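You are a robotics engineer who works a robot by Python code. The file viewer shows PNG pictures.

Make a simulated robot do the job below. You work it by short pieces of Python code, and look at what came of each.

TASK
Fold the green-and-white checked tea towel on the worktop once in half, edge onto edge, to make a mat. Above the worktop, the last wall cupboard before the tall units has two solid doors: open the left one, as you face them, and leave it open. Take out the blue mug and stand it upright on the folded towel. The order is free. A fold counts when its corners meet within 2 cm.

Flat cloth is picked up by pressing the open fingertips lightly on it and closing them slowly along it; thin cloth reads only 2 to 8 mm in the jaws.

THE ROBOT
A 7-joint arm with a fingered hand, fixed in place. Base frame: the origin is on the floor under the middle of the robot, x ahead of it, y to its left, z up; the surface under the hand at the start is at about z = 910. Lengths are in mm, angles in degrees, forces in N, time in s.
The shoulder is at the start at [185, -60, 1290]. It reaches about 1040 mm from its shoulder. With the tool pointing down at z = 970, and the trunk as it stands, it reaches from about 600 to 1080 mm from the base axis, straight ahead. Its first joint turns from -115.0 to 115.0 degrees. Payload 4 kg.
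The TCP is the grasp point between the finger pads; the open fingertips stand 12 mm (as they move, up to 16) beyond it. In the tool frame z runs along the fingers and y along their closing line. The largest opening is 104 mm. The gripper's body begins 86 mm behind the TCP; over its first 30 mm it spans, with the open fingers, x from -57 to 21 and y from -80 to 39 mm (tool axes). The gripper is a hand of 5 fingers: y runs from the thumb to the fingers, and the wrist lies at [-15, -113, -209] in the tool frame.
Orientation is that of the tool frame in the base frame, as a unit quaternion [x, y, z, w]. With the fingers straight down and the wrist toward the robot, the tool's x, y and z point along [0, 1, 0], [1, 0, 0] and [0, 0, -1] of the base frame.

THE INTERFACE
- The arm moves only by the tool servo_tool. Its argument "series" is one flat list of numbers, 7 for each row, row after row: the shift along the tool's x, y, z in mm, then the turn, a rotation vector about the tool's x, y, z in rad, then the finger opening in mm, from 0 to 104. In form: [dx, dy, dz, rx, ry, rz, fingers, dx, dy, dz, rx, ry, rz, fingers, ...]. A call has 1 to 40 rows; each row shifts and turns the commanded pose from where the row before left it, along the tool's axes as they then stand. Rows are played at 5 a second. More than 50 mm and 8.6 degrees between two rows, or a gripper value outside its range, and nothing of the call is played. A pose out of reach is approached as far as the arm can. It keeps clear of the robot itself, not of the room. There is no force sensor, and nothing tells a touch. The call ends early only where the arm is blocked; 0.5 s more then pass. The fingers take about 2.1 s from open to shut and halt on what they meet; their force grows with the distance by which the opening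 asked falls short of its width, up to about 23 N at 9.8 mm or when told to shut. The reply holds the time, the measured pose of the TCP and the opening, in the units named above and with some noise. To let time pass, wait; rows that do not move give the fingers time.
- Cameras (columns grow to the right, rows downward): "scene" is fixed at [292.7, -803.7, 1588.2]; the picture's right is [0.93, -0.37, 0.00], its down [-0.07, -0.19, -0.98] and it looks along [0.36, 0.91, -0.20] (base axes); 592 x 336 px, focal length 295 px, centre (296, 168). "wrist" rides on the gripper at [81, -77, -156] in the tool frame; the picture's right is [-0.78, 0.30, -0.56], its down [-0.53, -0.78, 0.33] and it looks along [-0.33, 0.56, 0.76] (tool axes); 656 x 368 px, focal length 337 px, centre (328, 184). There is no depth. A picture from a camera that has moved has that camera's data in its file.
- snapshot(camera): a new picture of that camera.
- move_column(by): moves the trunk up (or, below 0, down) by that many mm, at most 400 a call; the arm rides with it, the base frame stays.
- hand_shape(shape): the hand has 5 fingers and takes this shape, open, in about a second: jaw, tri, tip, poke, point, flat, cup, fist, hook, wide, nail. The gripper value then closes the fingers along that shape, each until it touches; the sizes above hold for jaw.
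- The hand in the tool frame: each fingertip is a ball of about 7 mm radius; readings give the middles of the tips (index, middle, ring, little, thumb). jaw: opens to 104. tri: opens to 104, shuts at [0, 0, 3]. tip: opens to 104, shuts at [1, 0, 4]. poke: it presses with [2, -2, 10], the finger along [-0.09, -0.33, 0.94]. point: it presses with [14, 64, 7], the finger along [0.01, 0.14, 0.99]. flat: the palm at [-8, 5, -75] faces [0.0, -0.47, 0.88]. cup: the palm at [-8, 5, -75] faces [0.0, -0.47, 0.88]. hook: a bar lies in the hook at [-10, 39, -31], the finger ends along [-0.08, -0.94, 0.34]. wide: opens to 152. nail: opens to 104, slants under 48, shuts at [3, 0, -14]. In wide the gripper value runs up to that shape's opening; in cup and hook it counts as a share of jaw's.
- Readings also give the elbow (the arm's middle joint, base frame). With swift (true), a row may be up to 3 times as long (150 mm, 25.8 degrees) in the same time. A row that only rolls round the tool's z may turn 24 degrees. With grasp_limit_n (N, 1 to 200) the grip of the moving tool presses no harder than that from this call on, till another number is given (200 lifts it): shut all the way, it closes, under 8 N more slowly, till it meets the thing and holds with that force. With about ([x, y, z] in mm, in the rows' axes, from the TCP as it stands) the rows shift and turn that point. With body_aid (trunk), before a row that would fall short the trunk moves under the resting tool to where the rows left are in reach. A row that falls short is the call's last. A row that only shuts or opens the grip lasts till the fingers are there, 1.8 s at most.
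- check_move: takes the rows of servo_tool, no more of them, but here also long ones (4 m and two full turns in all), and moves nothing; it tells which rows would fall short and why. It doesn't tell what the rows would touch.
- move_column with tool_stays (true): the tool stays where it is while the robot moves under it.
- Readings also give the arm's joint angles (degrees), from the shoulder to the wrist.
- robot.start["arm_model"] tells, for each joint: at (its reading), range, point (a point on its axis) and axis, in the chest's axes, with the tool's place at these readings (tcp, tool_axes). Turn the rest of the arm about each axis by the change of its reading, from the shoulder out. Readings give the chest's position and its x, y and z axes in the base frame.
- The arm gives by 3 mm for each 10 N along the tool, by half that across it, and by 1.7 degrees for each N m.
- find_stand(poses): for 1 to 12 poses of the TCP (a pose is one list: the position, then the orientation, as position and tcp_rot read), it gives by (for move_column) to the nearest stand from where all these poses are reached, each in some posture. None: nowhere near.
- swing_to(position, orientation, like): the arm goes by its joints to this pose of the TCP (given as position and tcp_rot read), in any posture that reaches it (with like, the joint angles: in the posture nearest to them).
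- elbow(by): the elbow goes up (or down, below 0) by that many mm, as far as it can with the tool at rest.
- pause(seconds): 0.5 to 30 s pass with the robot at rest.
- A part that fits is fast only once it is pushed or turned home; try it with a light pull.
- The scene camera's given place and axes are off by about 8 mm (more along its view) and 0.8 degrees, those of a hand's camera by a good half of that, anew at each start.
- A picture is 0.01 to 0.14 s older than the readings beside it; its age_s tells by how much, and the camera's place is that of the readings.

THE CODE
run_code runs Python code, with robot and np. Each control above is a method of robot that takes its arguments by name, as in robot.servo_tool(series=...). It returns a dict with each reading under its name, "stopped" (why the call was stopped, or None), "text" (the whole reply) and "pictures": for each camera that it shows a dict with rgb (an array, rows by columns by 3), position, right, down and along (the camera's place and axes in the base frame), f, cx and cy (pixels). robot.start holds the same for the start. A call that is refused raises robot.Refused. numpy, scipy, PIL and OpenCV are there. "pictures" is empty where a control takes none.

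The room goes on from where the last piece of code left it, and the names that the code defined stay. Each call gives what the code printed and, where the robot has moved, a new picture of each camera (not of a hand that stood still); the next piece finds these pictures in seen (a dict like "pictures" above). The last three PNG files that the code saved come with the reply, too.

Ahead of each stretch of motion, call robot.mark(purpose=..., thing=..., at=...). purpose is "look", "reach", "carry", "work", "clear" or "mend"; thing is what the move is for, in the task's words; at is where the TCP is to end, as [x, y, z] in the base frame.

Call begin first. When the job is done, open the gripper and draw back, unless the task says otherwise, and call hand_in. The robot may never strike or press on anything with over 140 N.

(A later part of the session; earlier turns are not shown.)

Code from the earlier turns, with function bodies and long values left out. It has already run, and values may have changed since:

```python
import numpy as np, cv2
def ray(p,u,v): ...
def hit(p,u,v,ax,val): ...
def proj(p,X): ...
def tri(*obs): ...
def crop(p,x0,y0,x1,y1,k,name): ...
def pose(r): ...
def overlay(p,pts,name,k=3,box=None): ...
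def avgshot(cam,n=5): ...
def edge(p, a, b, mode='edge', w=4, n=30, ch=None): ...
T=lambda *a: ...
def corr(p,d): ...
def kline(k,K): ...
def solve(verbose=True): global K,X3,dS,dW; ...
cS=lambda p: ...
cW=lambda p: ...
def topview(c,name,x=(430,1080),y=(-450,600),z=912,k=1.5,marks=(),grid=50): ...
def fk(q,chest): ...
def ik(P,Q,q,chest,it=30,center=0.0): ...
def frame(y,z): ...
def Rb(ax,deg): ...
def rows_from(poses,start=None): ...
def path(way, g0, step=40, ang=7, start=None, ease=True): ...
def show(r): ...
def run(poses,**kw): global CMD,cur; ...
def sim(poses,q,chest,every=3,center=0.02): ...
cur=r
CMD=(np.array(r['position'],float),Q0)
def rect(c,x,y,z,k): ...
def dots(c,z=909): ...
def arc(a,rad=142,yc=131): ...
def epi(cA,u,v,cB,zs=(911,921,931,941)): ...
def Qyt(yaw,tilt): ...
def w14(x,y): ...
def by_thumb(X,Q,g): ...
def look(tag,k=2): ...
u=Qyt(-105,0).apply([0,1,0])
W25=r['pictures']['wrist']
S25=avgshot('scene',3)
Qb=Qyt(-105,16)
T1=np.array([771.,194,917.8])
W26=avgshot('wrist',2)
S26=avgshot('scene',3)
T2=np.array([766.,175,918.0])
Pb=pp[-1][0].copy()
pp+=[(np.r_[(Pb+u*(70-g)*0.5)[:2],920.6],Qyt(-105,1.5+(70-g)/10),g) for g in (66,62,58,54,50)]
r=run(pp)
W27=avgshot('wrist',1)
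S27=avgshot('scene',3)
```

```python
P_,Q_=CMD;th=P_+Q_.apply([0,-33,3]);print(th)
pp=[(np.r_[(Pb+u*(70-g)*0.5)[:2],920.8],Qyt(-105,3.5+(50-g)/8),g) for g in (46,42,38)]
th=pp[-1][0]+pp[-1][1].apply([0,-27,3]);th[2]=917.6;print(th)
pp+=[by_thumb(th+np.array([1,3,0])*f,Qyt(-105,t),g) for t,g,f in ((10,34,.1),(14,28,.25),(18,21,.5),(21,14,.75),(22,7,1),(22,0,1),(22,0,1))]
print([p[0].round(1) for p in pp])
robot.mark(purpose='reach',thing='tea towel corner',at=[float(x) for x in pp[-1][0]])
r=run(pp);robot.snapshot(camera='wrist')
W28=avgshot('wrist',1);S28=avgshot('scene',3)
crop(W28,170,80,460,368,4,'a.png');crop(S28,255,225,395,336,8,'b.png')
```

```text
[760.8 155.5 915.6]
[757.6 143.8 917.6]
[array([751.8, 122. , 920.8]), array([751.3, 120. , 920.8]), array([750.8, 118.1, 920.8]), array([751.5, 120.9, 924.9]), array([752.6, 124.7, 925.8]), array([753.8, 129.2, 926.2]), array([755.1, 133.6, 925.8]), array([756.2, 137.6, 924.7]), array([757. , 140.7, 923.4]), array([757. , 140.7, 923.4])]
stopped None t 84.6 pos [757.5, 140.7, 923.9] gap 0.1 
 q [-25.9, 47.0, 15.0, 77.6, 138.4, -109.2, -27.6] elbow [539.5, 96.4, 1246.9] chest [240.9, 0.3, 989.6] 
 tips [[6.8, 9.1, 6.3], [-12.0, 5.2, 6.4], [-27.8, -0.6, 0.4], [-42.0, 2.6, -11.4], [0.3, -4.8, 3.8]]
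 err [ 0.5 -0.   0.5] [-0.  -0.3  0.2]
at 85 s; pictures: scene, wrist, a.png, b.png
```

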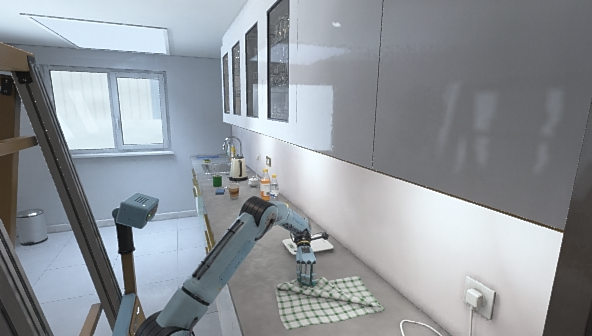

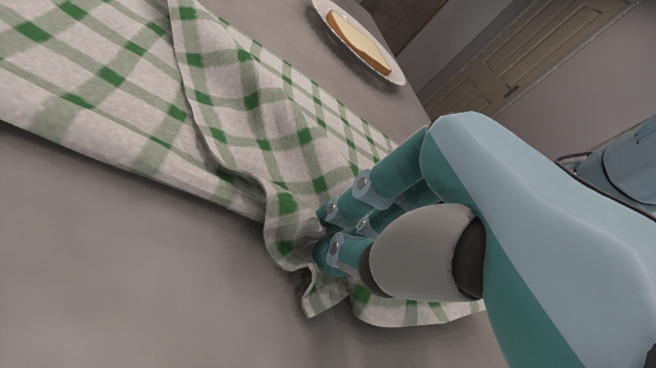

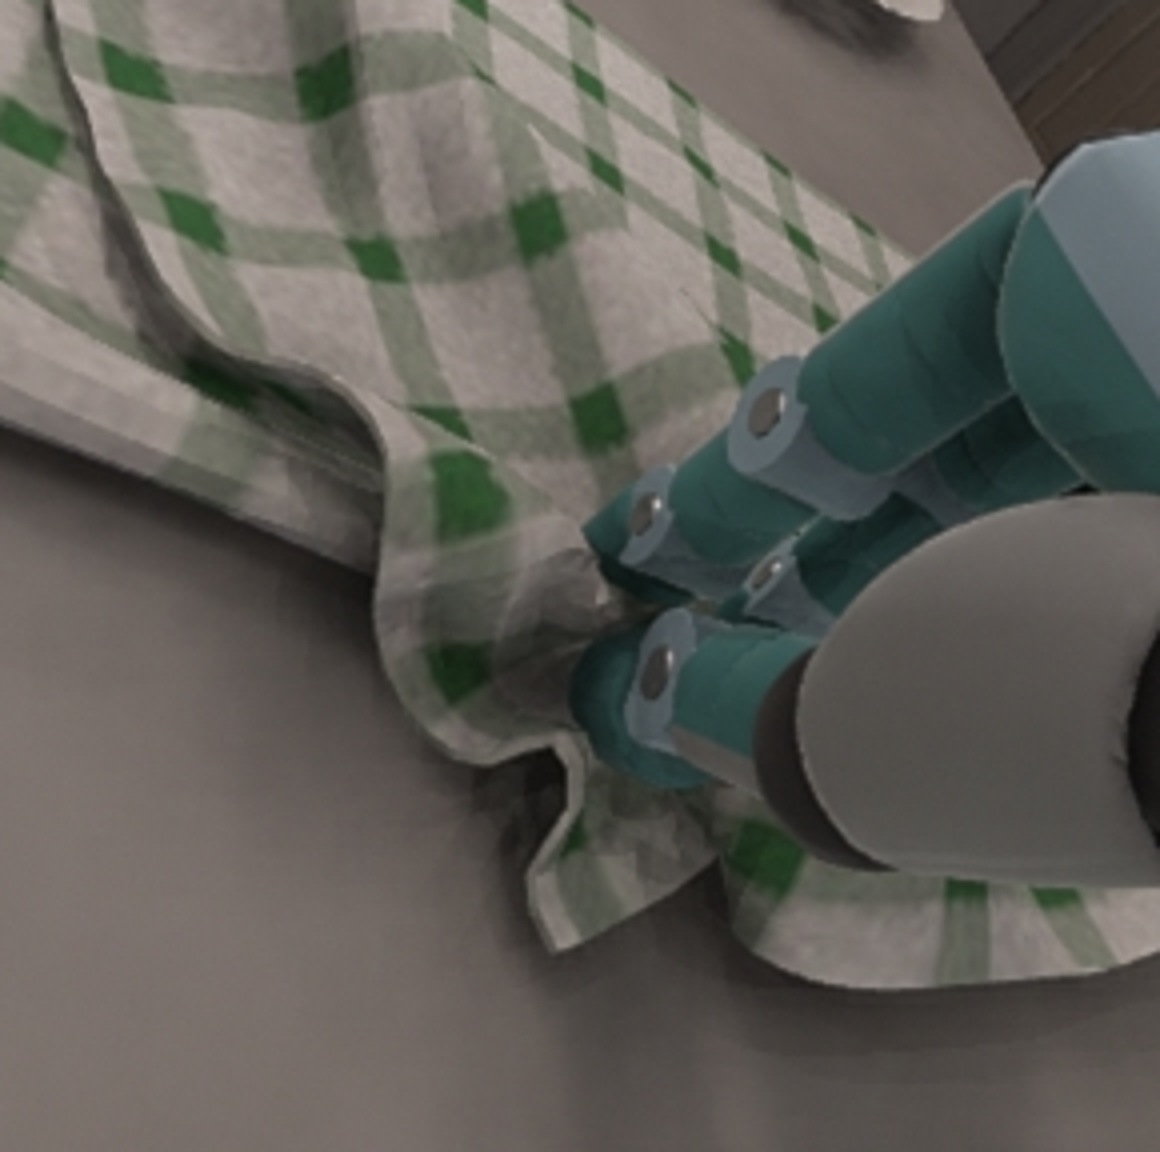

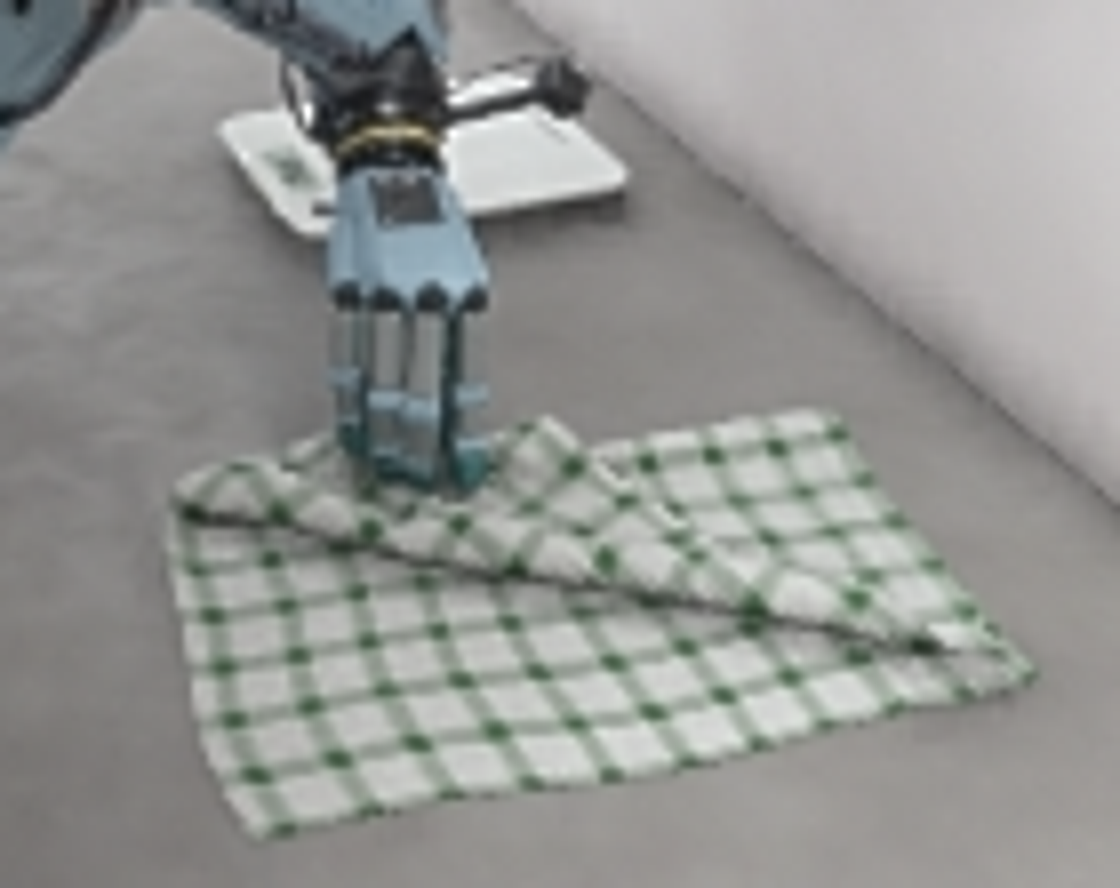

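```python
robot.mark(purpose='work',thing='tea towel',at=[745,135,990])
pp=[((757,141,929),Qyt(-105,22),0),((756,141,941),Qyt(-105,20),0),((754,140,957),Qyt(-105,17),0),((750,138,975),Qyt(-105,13),0),((745,135,990),Qyt(-105,9),0)]
r=run(pp);robot.snapshot(camera='wrist')
look(29);topview(cS(S29),'c.png',x=(550,1000),y=(-120,250),z=912,k=2.5)
```

```text
stopped None t 86.9 pos [745.4, 135.6, 988.5] gap 0.1 
 q [-20.6, 35.8, 19.0, 82.8, 143.7, -102.9, -30.4] elbow [496.9, 48.0, 1309.1] chest [241.1, 0.3, 989.5] 
 tips [[8.4, 8.2, 6.3], [-12.9, 1.2, 4.2], [-28.0, -0.3, 1.6], [-42.0, 2.6, -11.4], [1.5, -2.0, 2.4]]
 err [ 0.4  0.6 -1.5] [ 0.2 -0.   0.2]
at 91 s; pictures: scene, wrist, a.png, b.png, c.png
```

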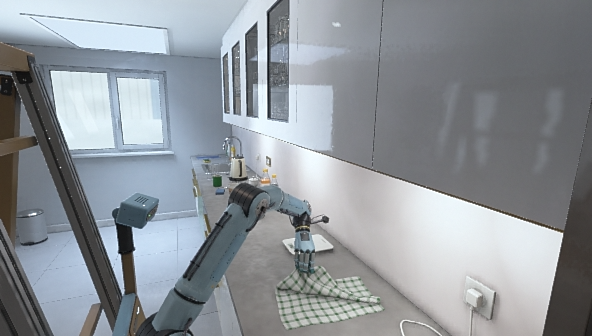

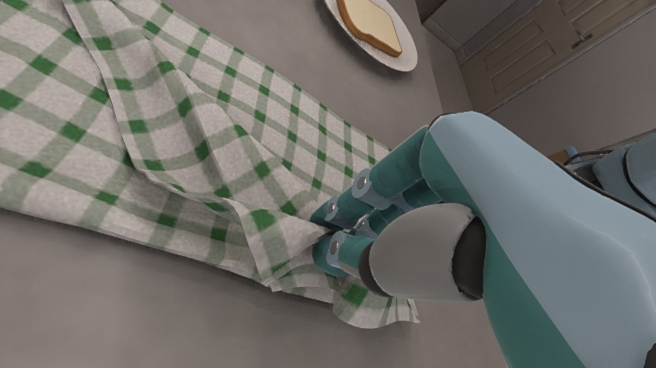

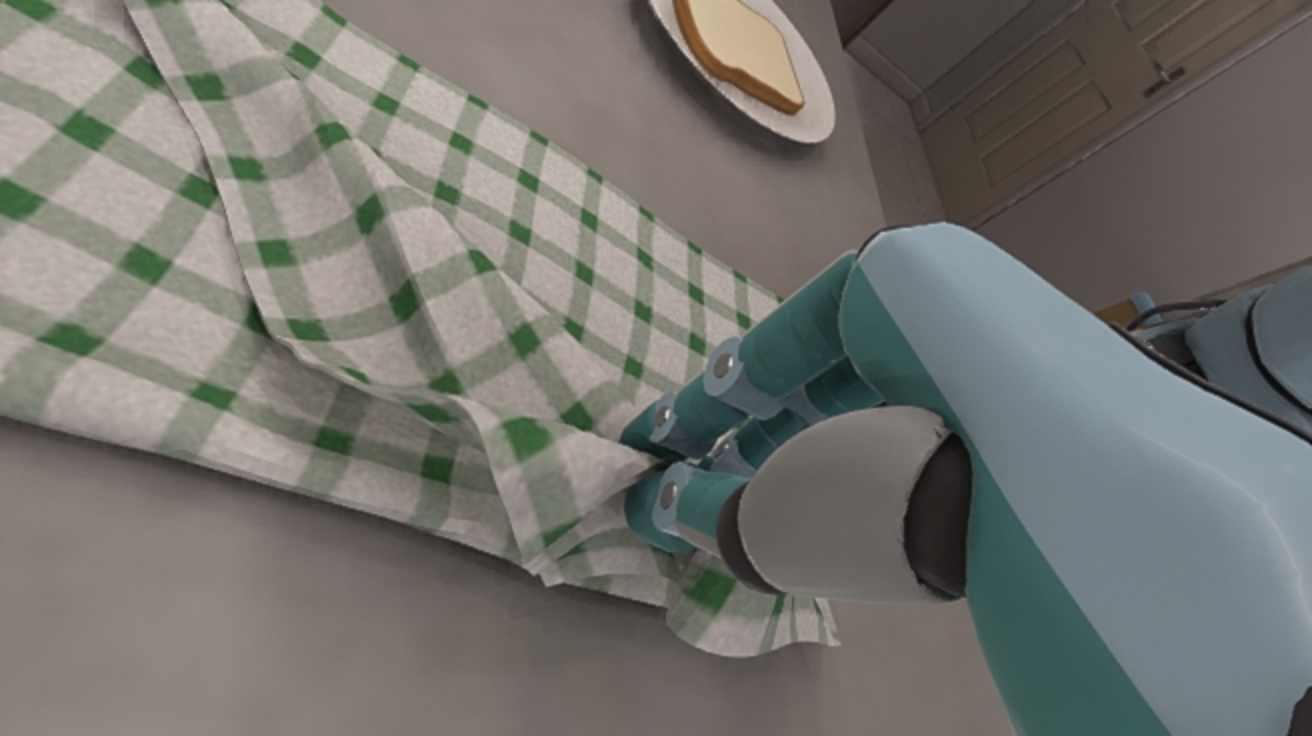

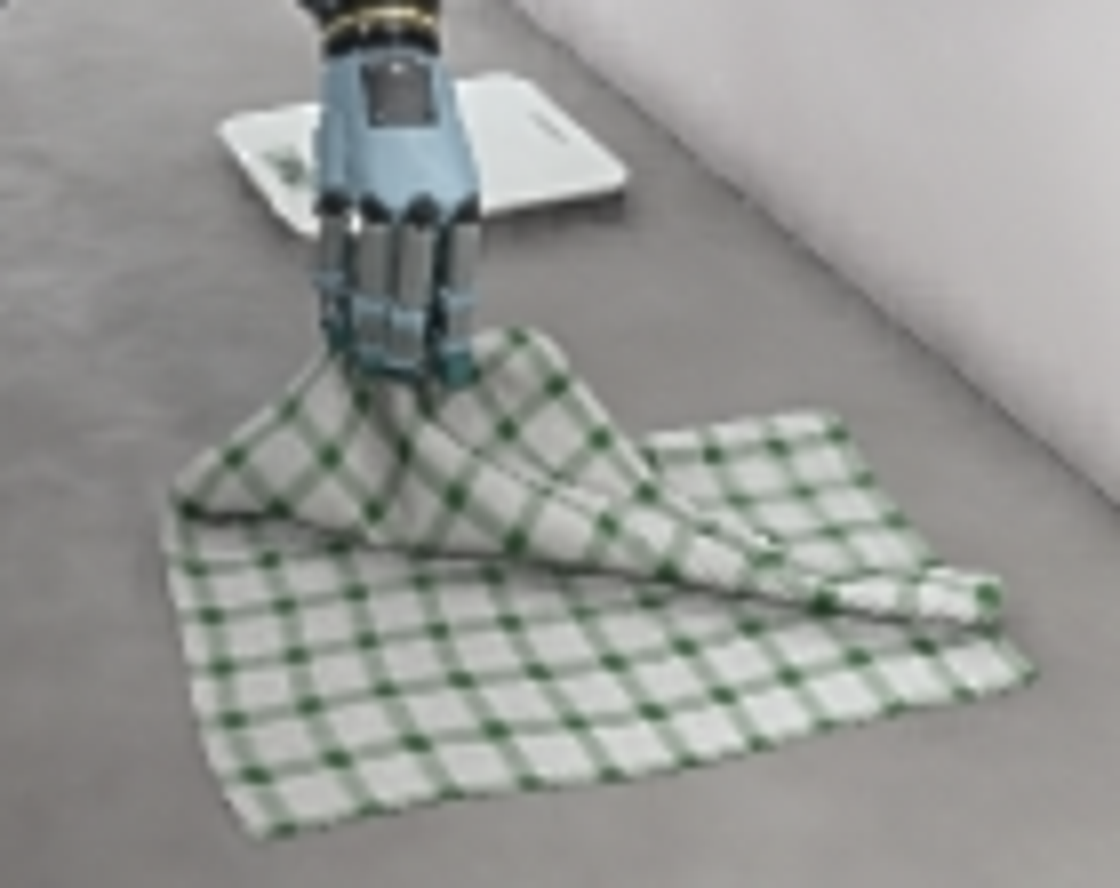

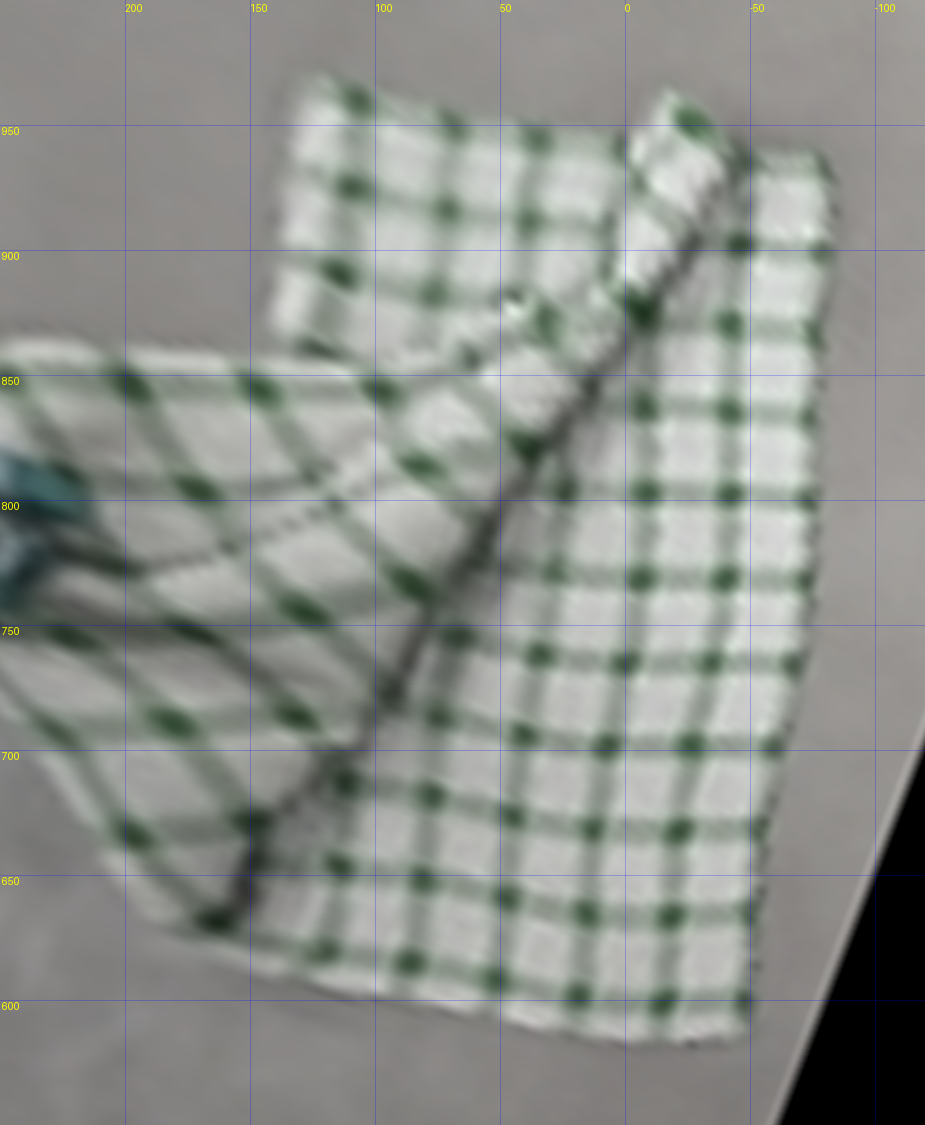

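```python
pp=path([((728,108,1008),Qyt(-107,2),0),((705,70,1015),Qyt(-108,-5),0),((675,25,992),Qyt(-110,-13),0),((655,-3,958),Qyt(-110,-18),0)],0,step=20)
sim(pp,cur['joint angles'],np.array(cur['chest position']),3)
ck=robot.check_move(series=rows_from(pp))['text'];print(ck)
if 'every row' in ck:
    robot.mark(purpose='work',thing='tea towel',at=[655,-3,958])
    r=run(pp);robot.snapshot(camera='wrist')
    look(30);topview(cW(W30),'c.png',x=(540,800),y=(-120,140),z=913,k=4)
```

```text
0 [741. 129. 996.] q [ -19.   34.   19.   84.  145. -102.  -31.] err 0 0 elb [ 490.   41. 1320.] wr [ 763.  267. 1189.]
3 [ 713.   83. 1014.] q [-11.  23.  21.  96. 151. -91. -33.] err 0 0 elb [ 436.   -8. 1365.] wr [ 730.  187. 1228.]
6 [ 684.   38. 1001.] q [ -3.  15.  21. 107. 155. -79. -37.] err 0 0 elb [ 386.  -38. 1389.] wr [ 694.  112. 1228.]
9 [658.   2. 966.] q [  4.  11.  21. 118. 158. -66. -42.] err 0 0 elb [ 357.  -53. 1399.] wr [ 660.   51. 1199.]
10 [655.  -3. 958.] q [  5.  11.  20. 120. 159. -64. -42.] err 0 0 elb [ 355.  -55. 1400.] wr [ 656.   43. 1192.]
every row is in reach
fingertips at the last pose, as now bent (base frame): [[660.0, -11.0, 949.0], [643.0, 2.0, 953.0], [629.0, 8.0, 957.0], [612.0, 7.0, 968.0], [657.0, 0.0, 955.0]]
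stopped None t 98.0 pos [653.8, -4.4, 957.1] gap 0.1 
 q [2.5, 10.0, 18.1, 120.0, 159.2, -63.2, -42.9] elbow [354.5, -50.0, 1400.8] chest [240.9, -0.1, 989.5] 
 tips [[8.3, 9.6, 6.4], [-12.9, 1.2, 4.2], [-28.0, -0.3, 1.6], [-42.0, 2.6, -11.4], [1.5, -2.0, 2.4]]
 err [-1.2 -1.4 -0.9] [ 0.1 -0.2  0.1]
at 102 s; pictures: scene, wrist, a.png, b.png, c.png
```

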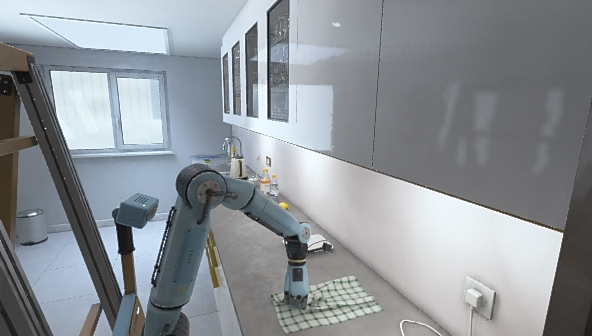

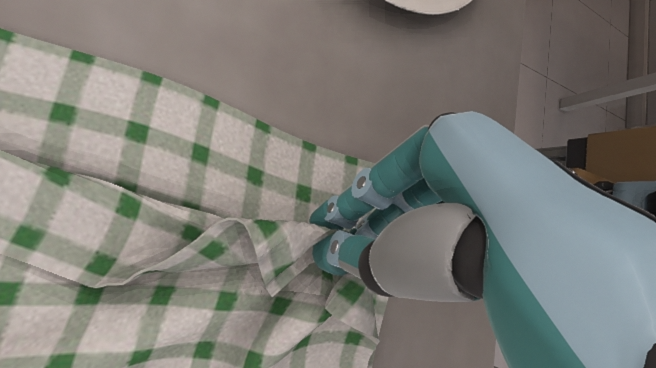

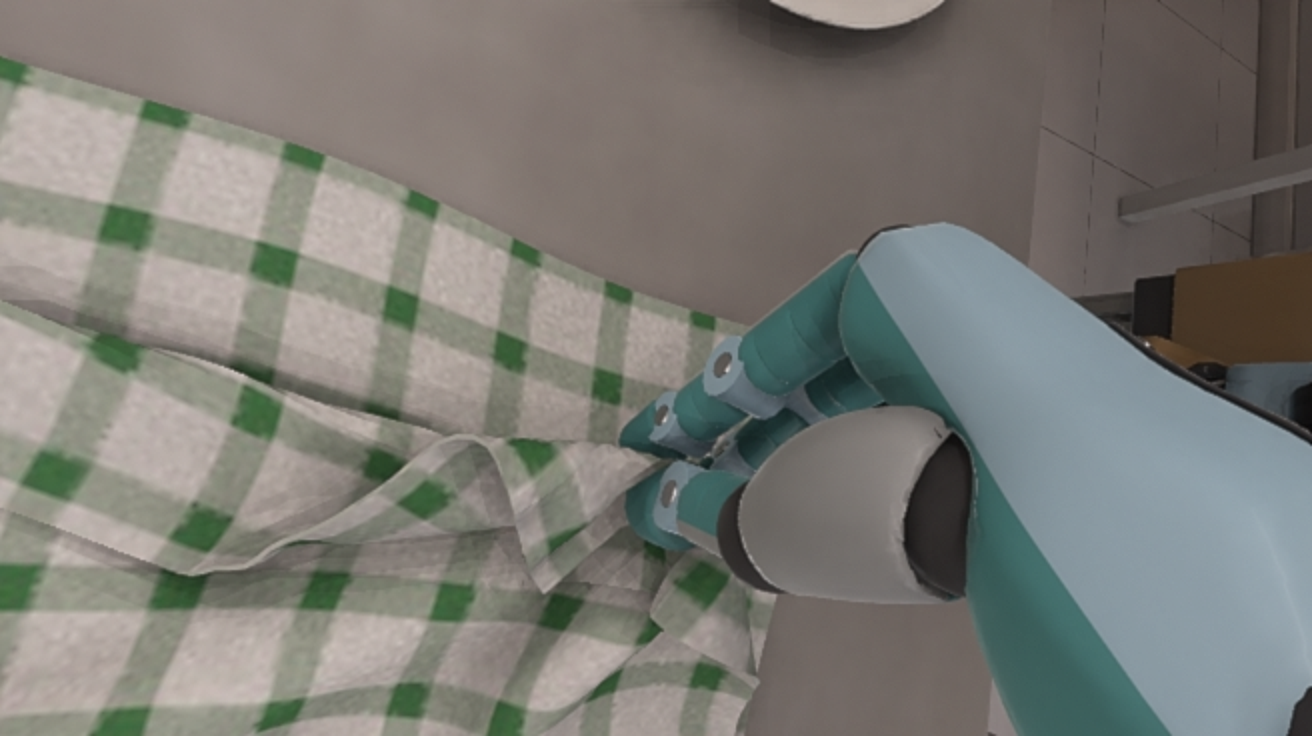

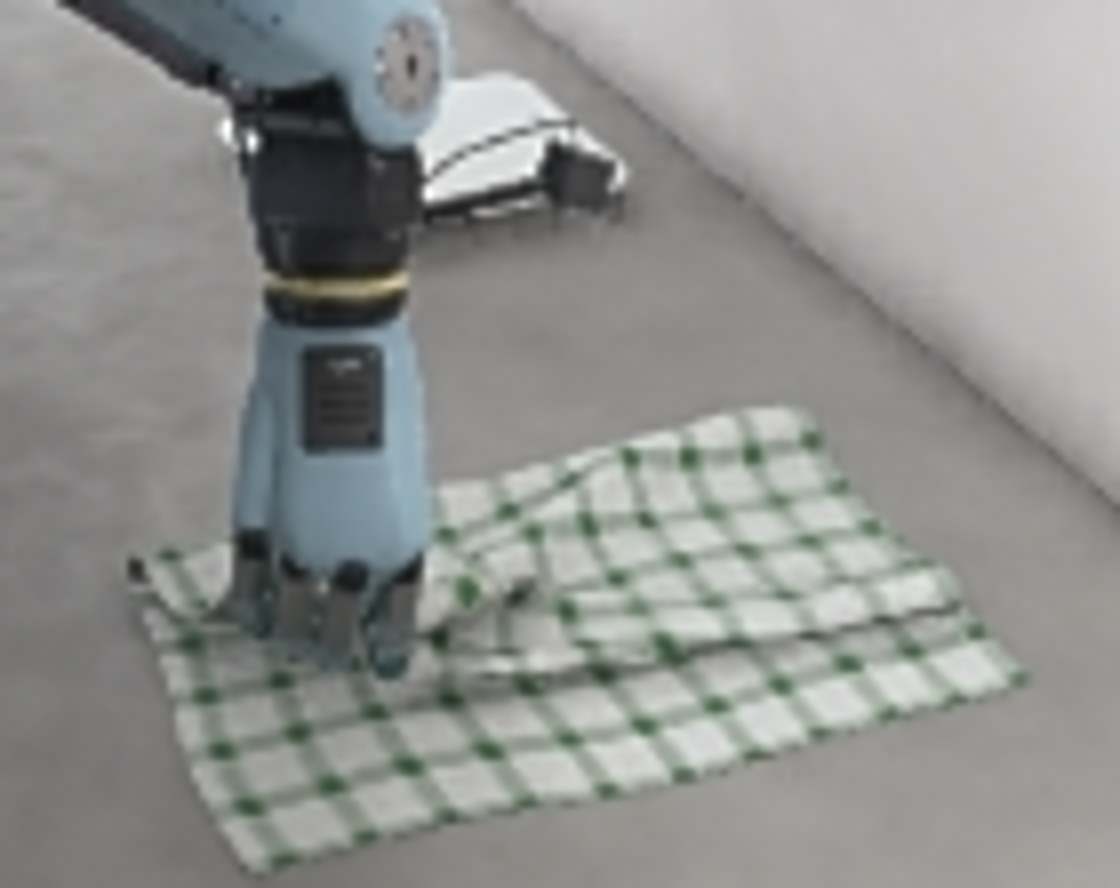

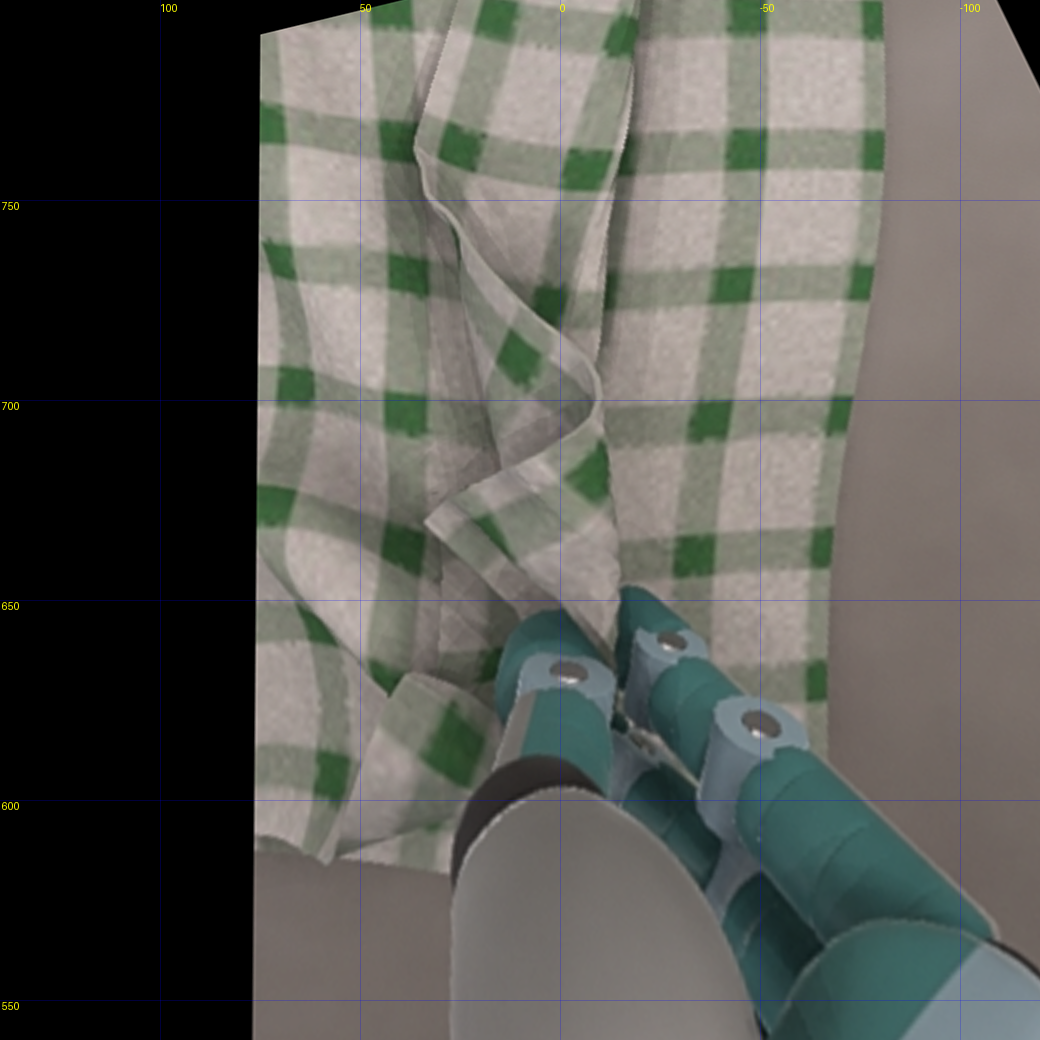

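```python
c=cS(S30);print(hit(c,255+258/8,225+872/8,2,911),hit(c,255+1030/8,225+680/8,2,911))
robot.mark(purpose='work',thing='tea towel',at=[636,-22,936])
Qr=Qyt(-110,-18)
r=run([((649,-9,951),Qr,0),((642,-16,943),Qr,0),((637,-21,937),Qr,0),((636,-22,935),Qr,0),((636,-22,935),Qr,10),((635,-24,936),Qr,20),((634,-26,937),Qr,28),((634,-26,937),Qr,28)])
robot.snapshot(camera='wrist')
look(31);topview(cW(W31),'c.png',x=(540,800),y=(-120,140),z=913,k=4)
```

```text
[582.1 -63.2 911. ] [932.5 -79.9 911. ]
stopped None t 104.9 pos [633.5, -26.1, 936.4] gap 26.1 
 q [4.2, 8.6, 17.0, 125.5, 158.3, -58.5, -43.8] elbow [340.7, -56.1, 1406.1] chest [240.9, -0.1, 989.5] 
 tips [[6.3, 20.0, 3.9], [-11.9, 20.7, 4.4], [-27.7, 20.5, 0.3], [-43.3, 22.6, -12.8], [-0.7, -20.8, 2.8]]
 err [-0.5 -0.1 -0.6] [ 0.2 -0.3  0.1]
at 105 s; pictures: scene, wrist, a.png, b.png, c.png
```

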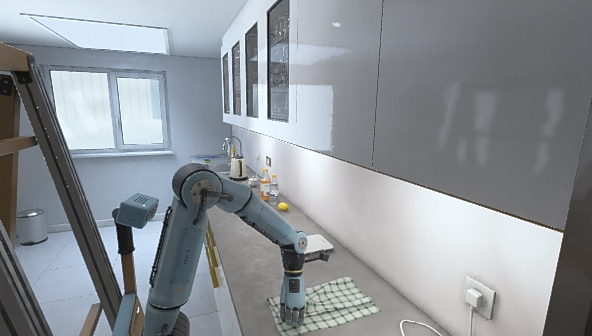

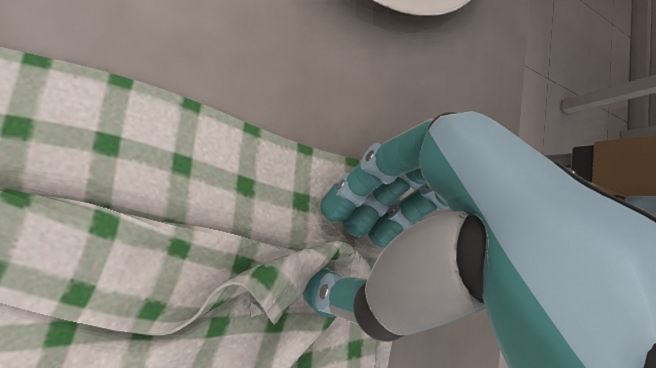

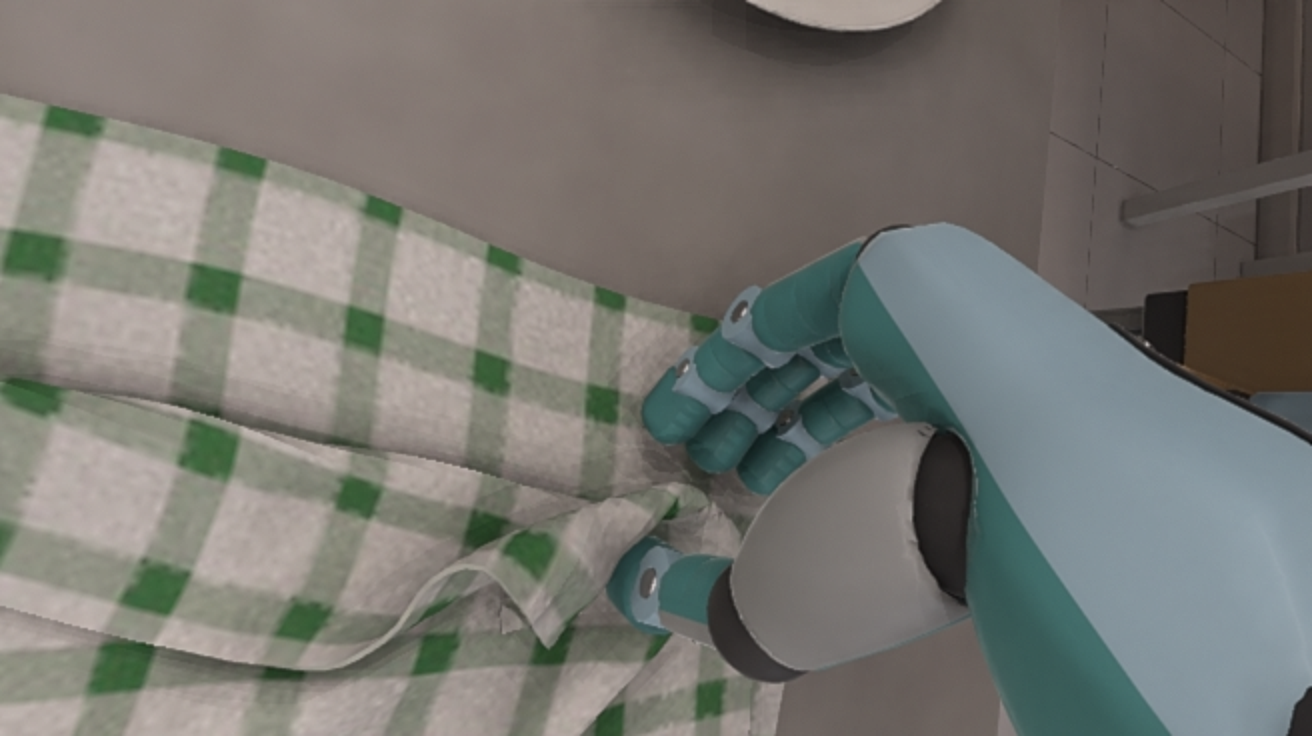

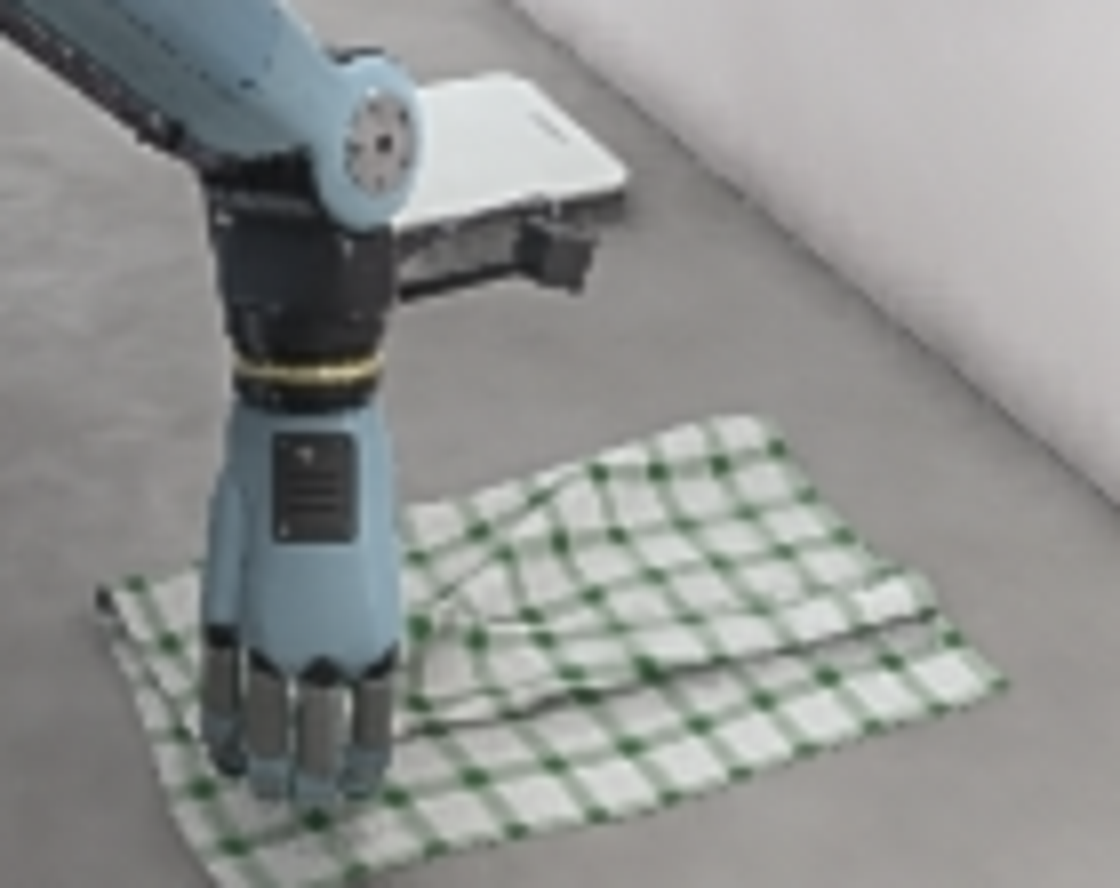

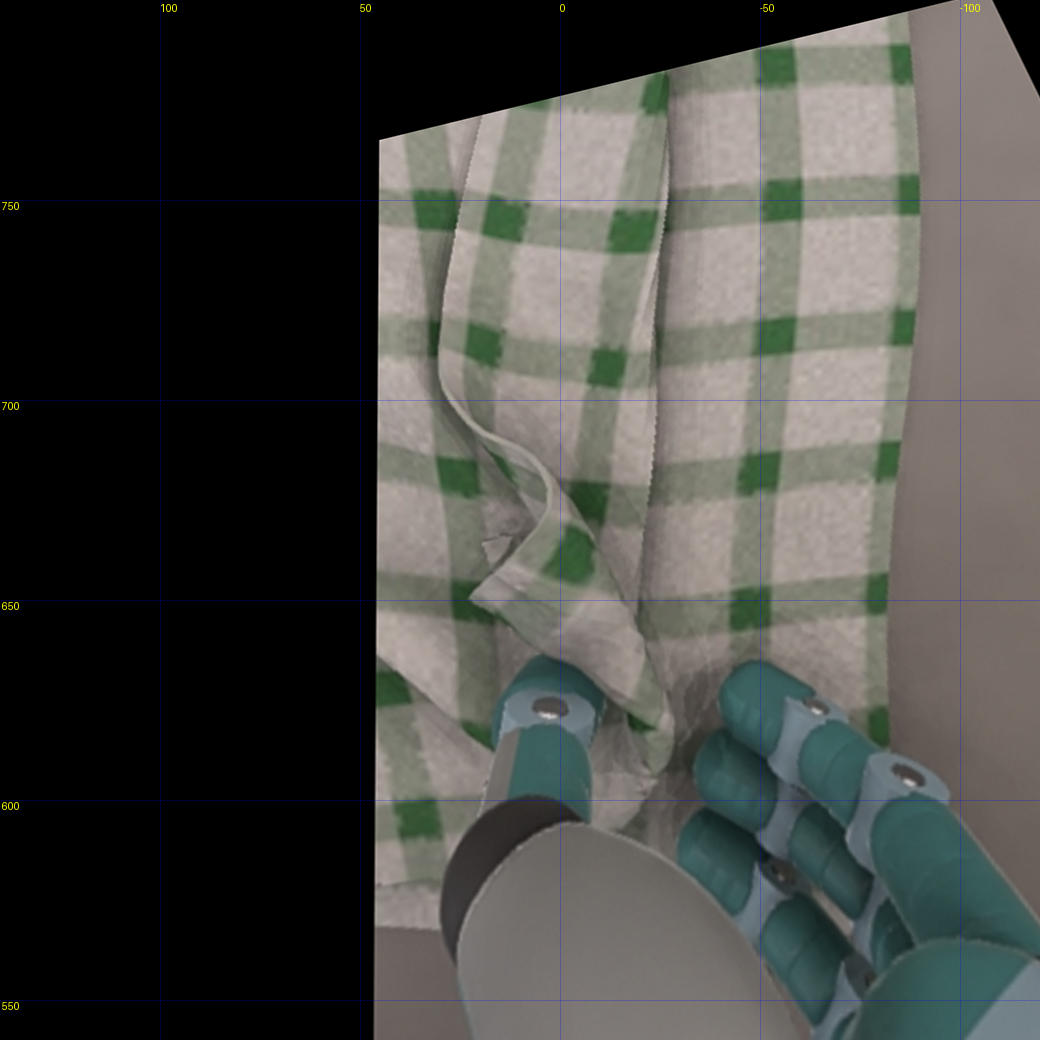

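```python
robot.mark(purpose='clear',thing='tea towel',at=[675,70,1020])
pp=path([((634,-26,960),Qyt(-110,-16),28),((645,5,1000),Qyt(-108,-10),28),((675,70,1020),Qyt(-103,-5),28)],28,step=30)
r=run(pp);robot.snapshot(camera='wrist')
look(32,3);topview(cW(W32),'c.png',x=(540,980),y=(-130,170),z=915,k=3)
```

```text
stopped None t 106.8 pos [674.5, 70.9, 1019.3] gap 26.3 
 q [-7.9, 16.1, 23.4, 104.3, 151.4, -85.6, -36.9] elbow [390.0, -22.0, 1388.7] chest [241.0, -0.0, 989.5] 
 tips [[6.3, 20.0, 3.9], [-11.9, 20.7, 4.4], [-27.7, 20.5, 0.3], [-43.3, 22.6, -12.8], [-0.7, -20.8, 2.8]]
 err [-0.5  0.9 -0.7] [ 0.1 -0.   0.1]
at 107 s; pictures: scene, wrist, a.png, b.png, c.png
```

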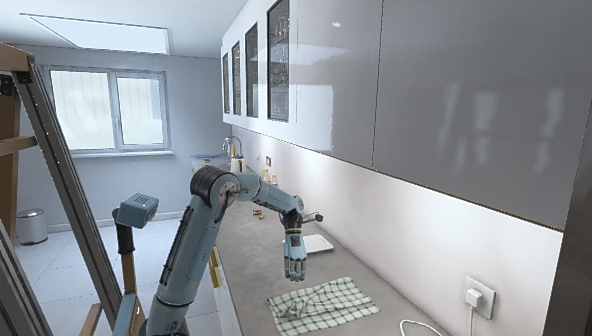

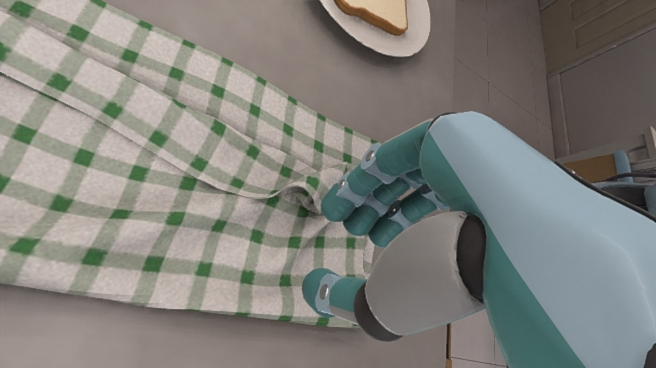

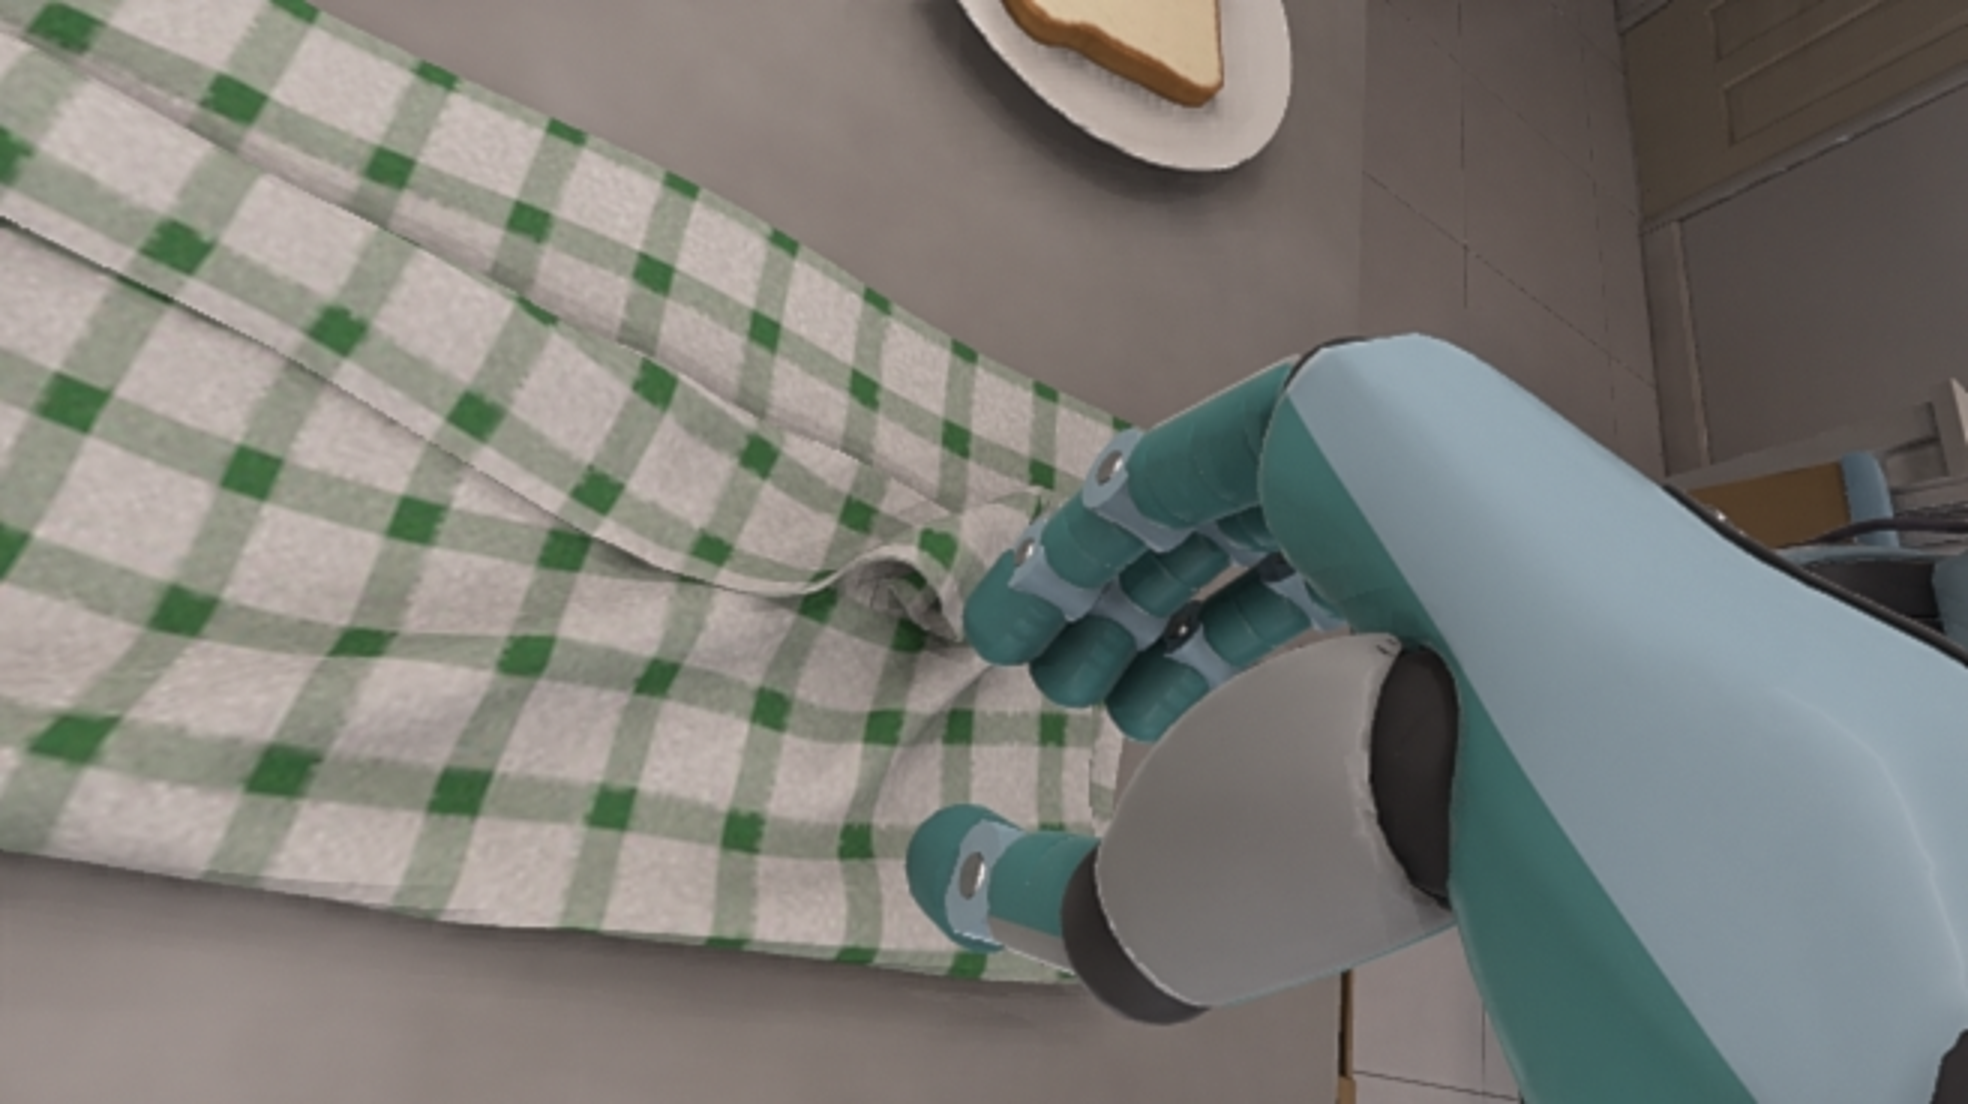

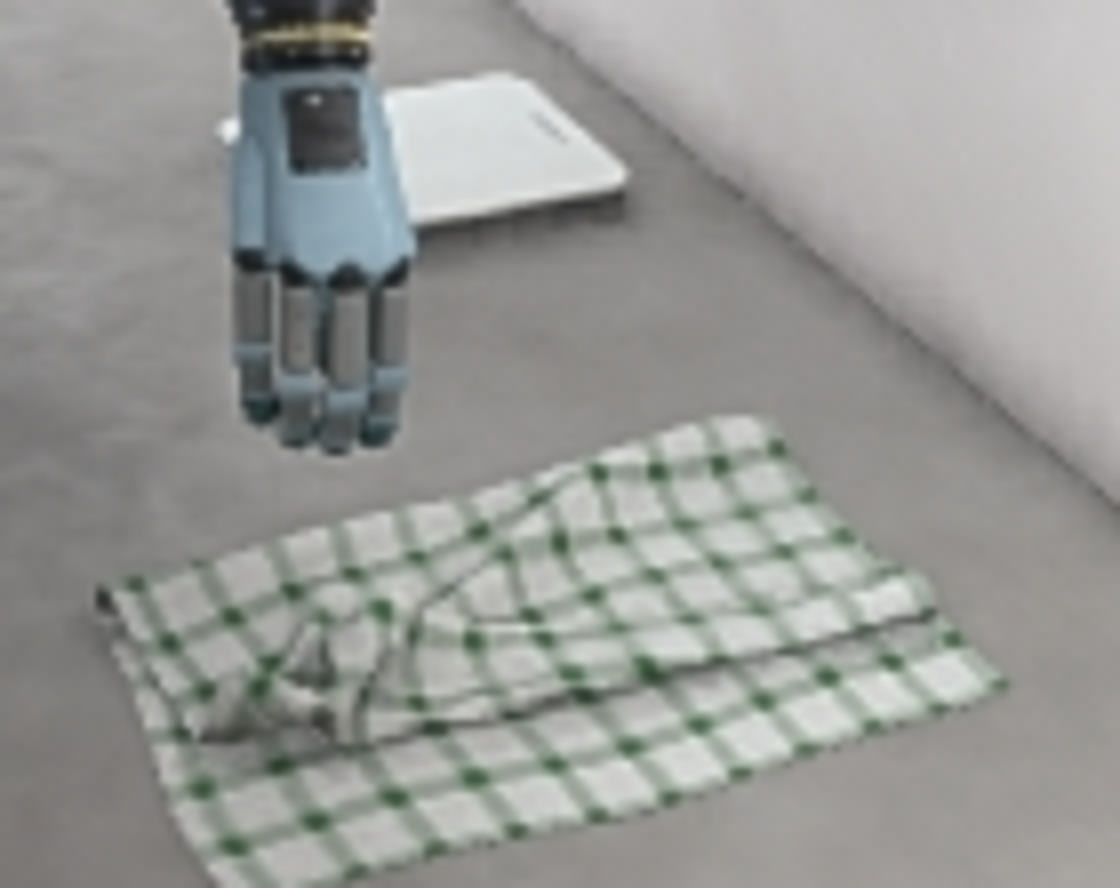

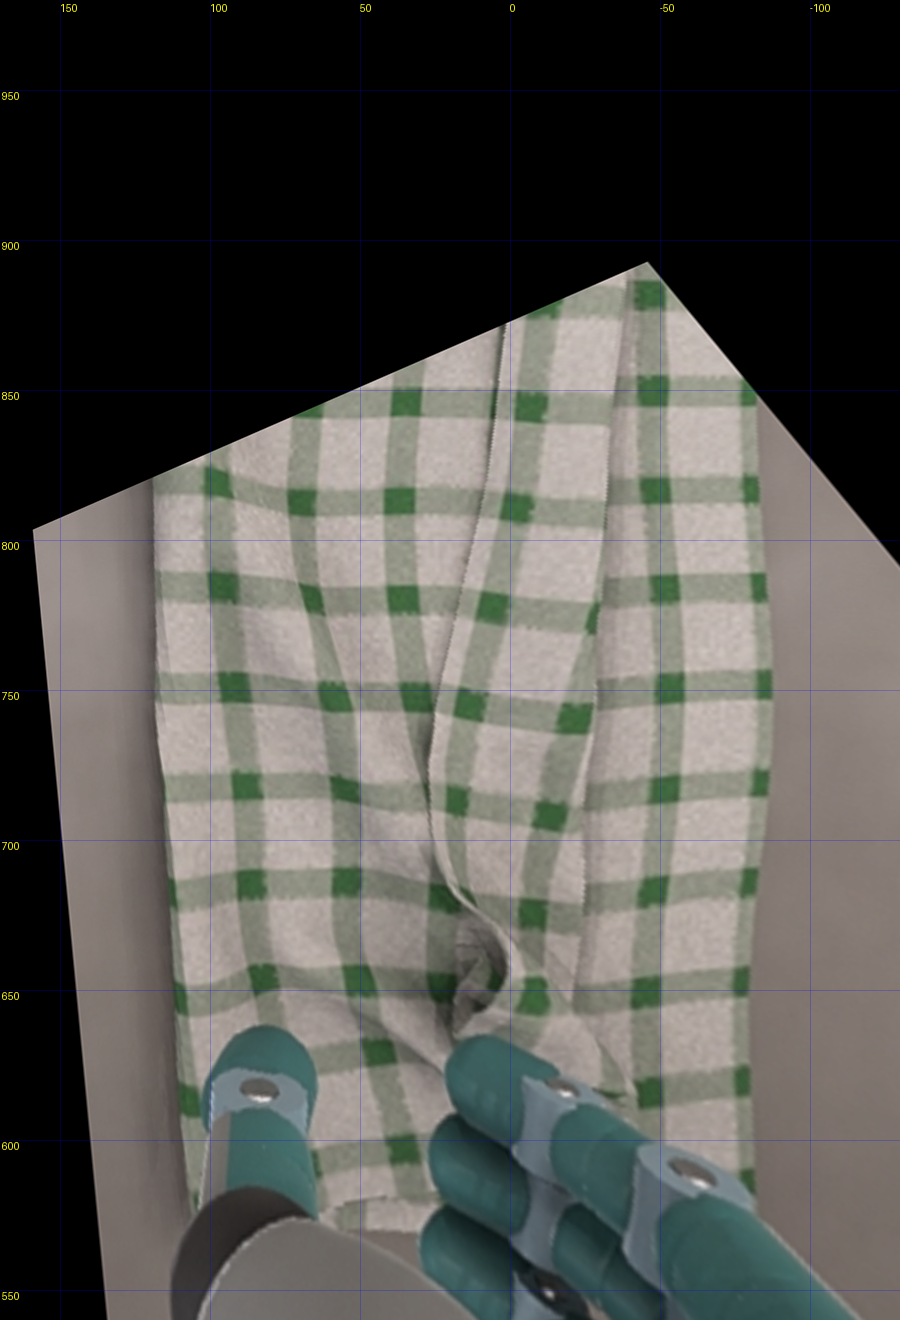

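```python
crop(W31,190,230,340,350,8,'a.png');crop(W32,250,150,350,235,12,'b.png');crop(S32,270,290,320,330,24,'c.png')
a=cW(W31);b=cW(W32)
for k,(p,q) in {'#5':((303,620),(712,548)),'#3':((530,550),(938,541)),'point':((547,646),(958,640)),'archtop':((468,566),(885,553)),'r2#4':((485,528),(857,514)),'r2#5':((358,495),(760,455)),'top4#4':((435,652),(818,600)),'tip':((505,632),(888,603))}.items():
    print(k,tri((a,p[0]/2,p[1]/2),(b,q[0]/3,q[1]/3)))
```

```text
#5 (array([713.9,  18. , 916.8]), [0.2, 0.2])
#3 (array([660.3,  -4. , 928.1]), [5.5, 5.5])
point (array([647.9,  21.3, 924.5]), [7.1, 7.1])
archtop (array([673.7,   2.8, 922.7]), [6.0, 6.0])
r2#4 (array([675.4,  -8.1, 914.4]), [0.2, 0.2])
r2#5 (array([708.5, -12.6, 917.2]), [0.0, 0.0])
top4#4 (array([682.6,  23. , 919.9]), [0.0, 0.0])
tip (array([664.5,  17.3, 921.3]), [1.7, 1.7])
at 107 s; pictures: a.png, b.png, c.png
```

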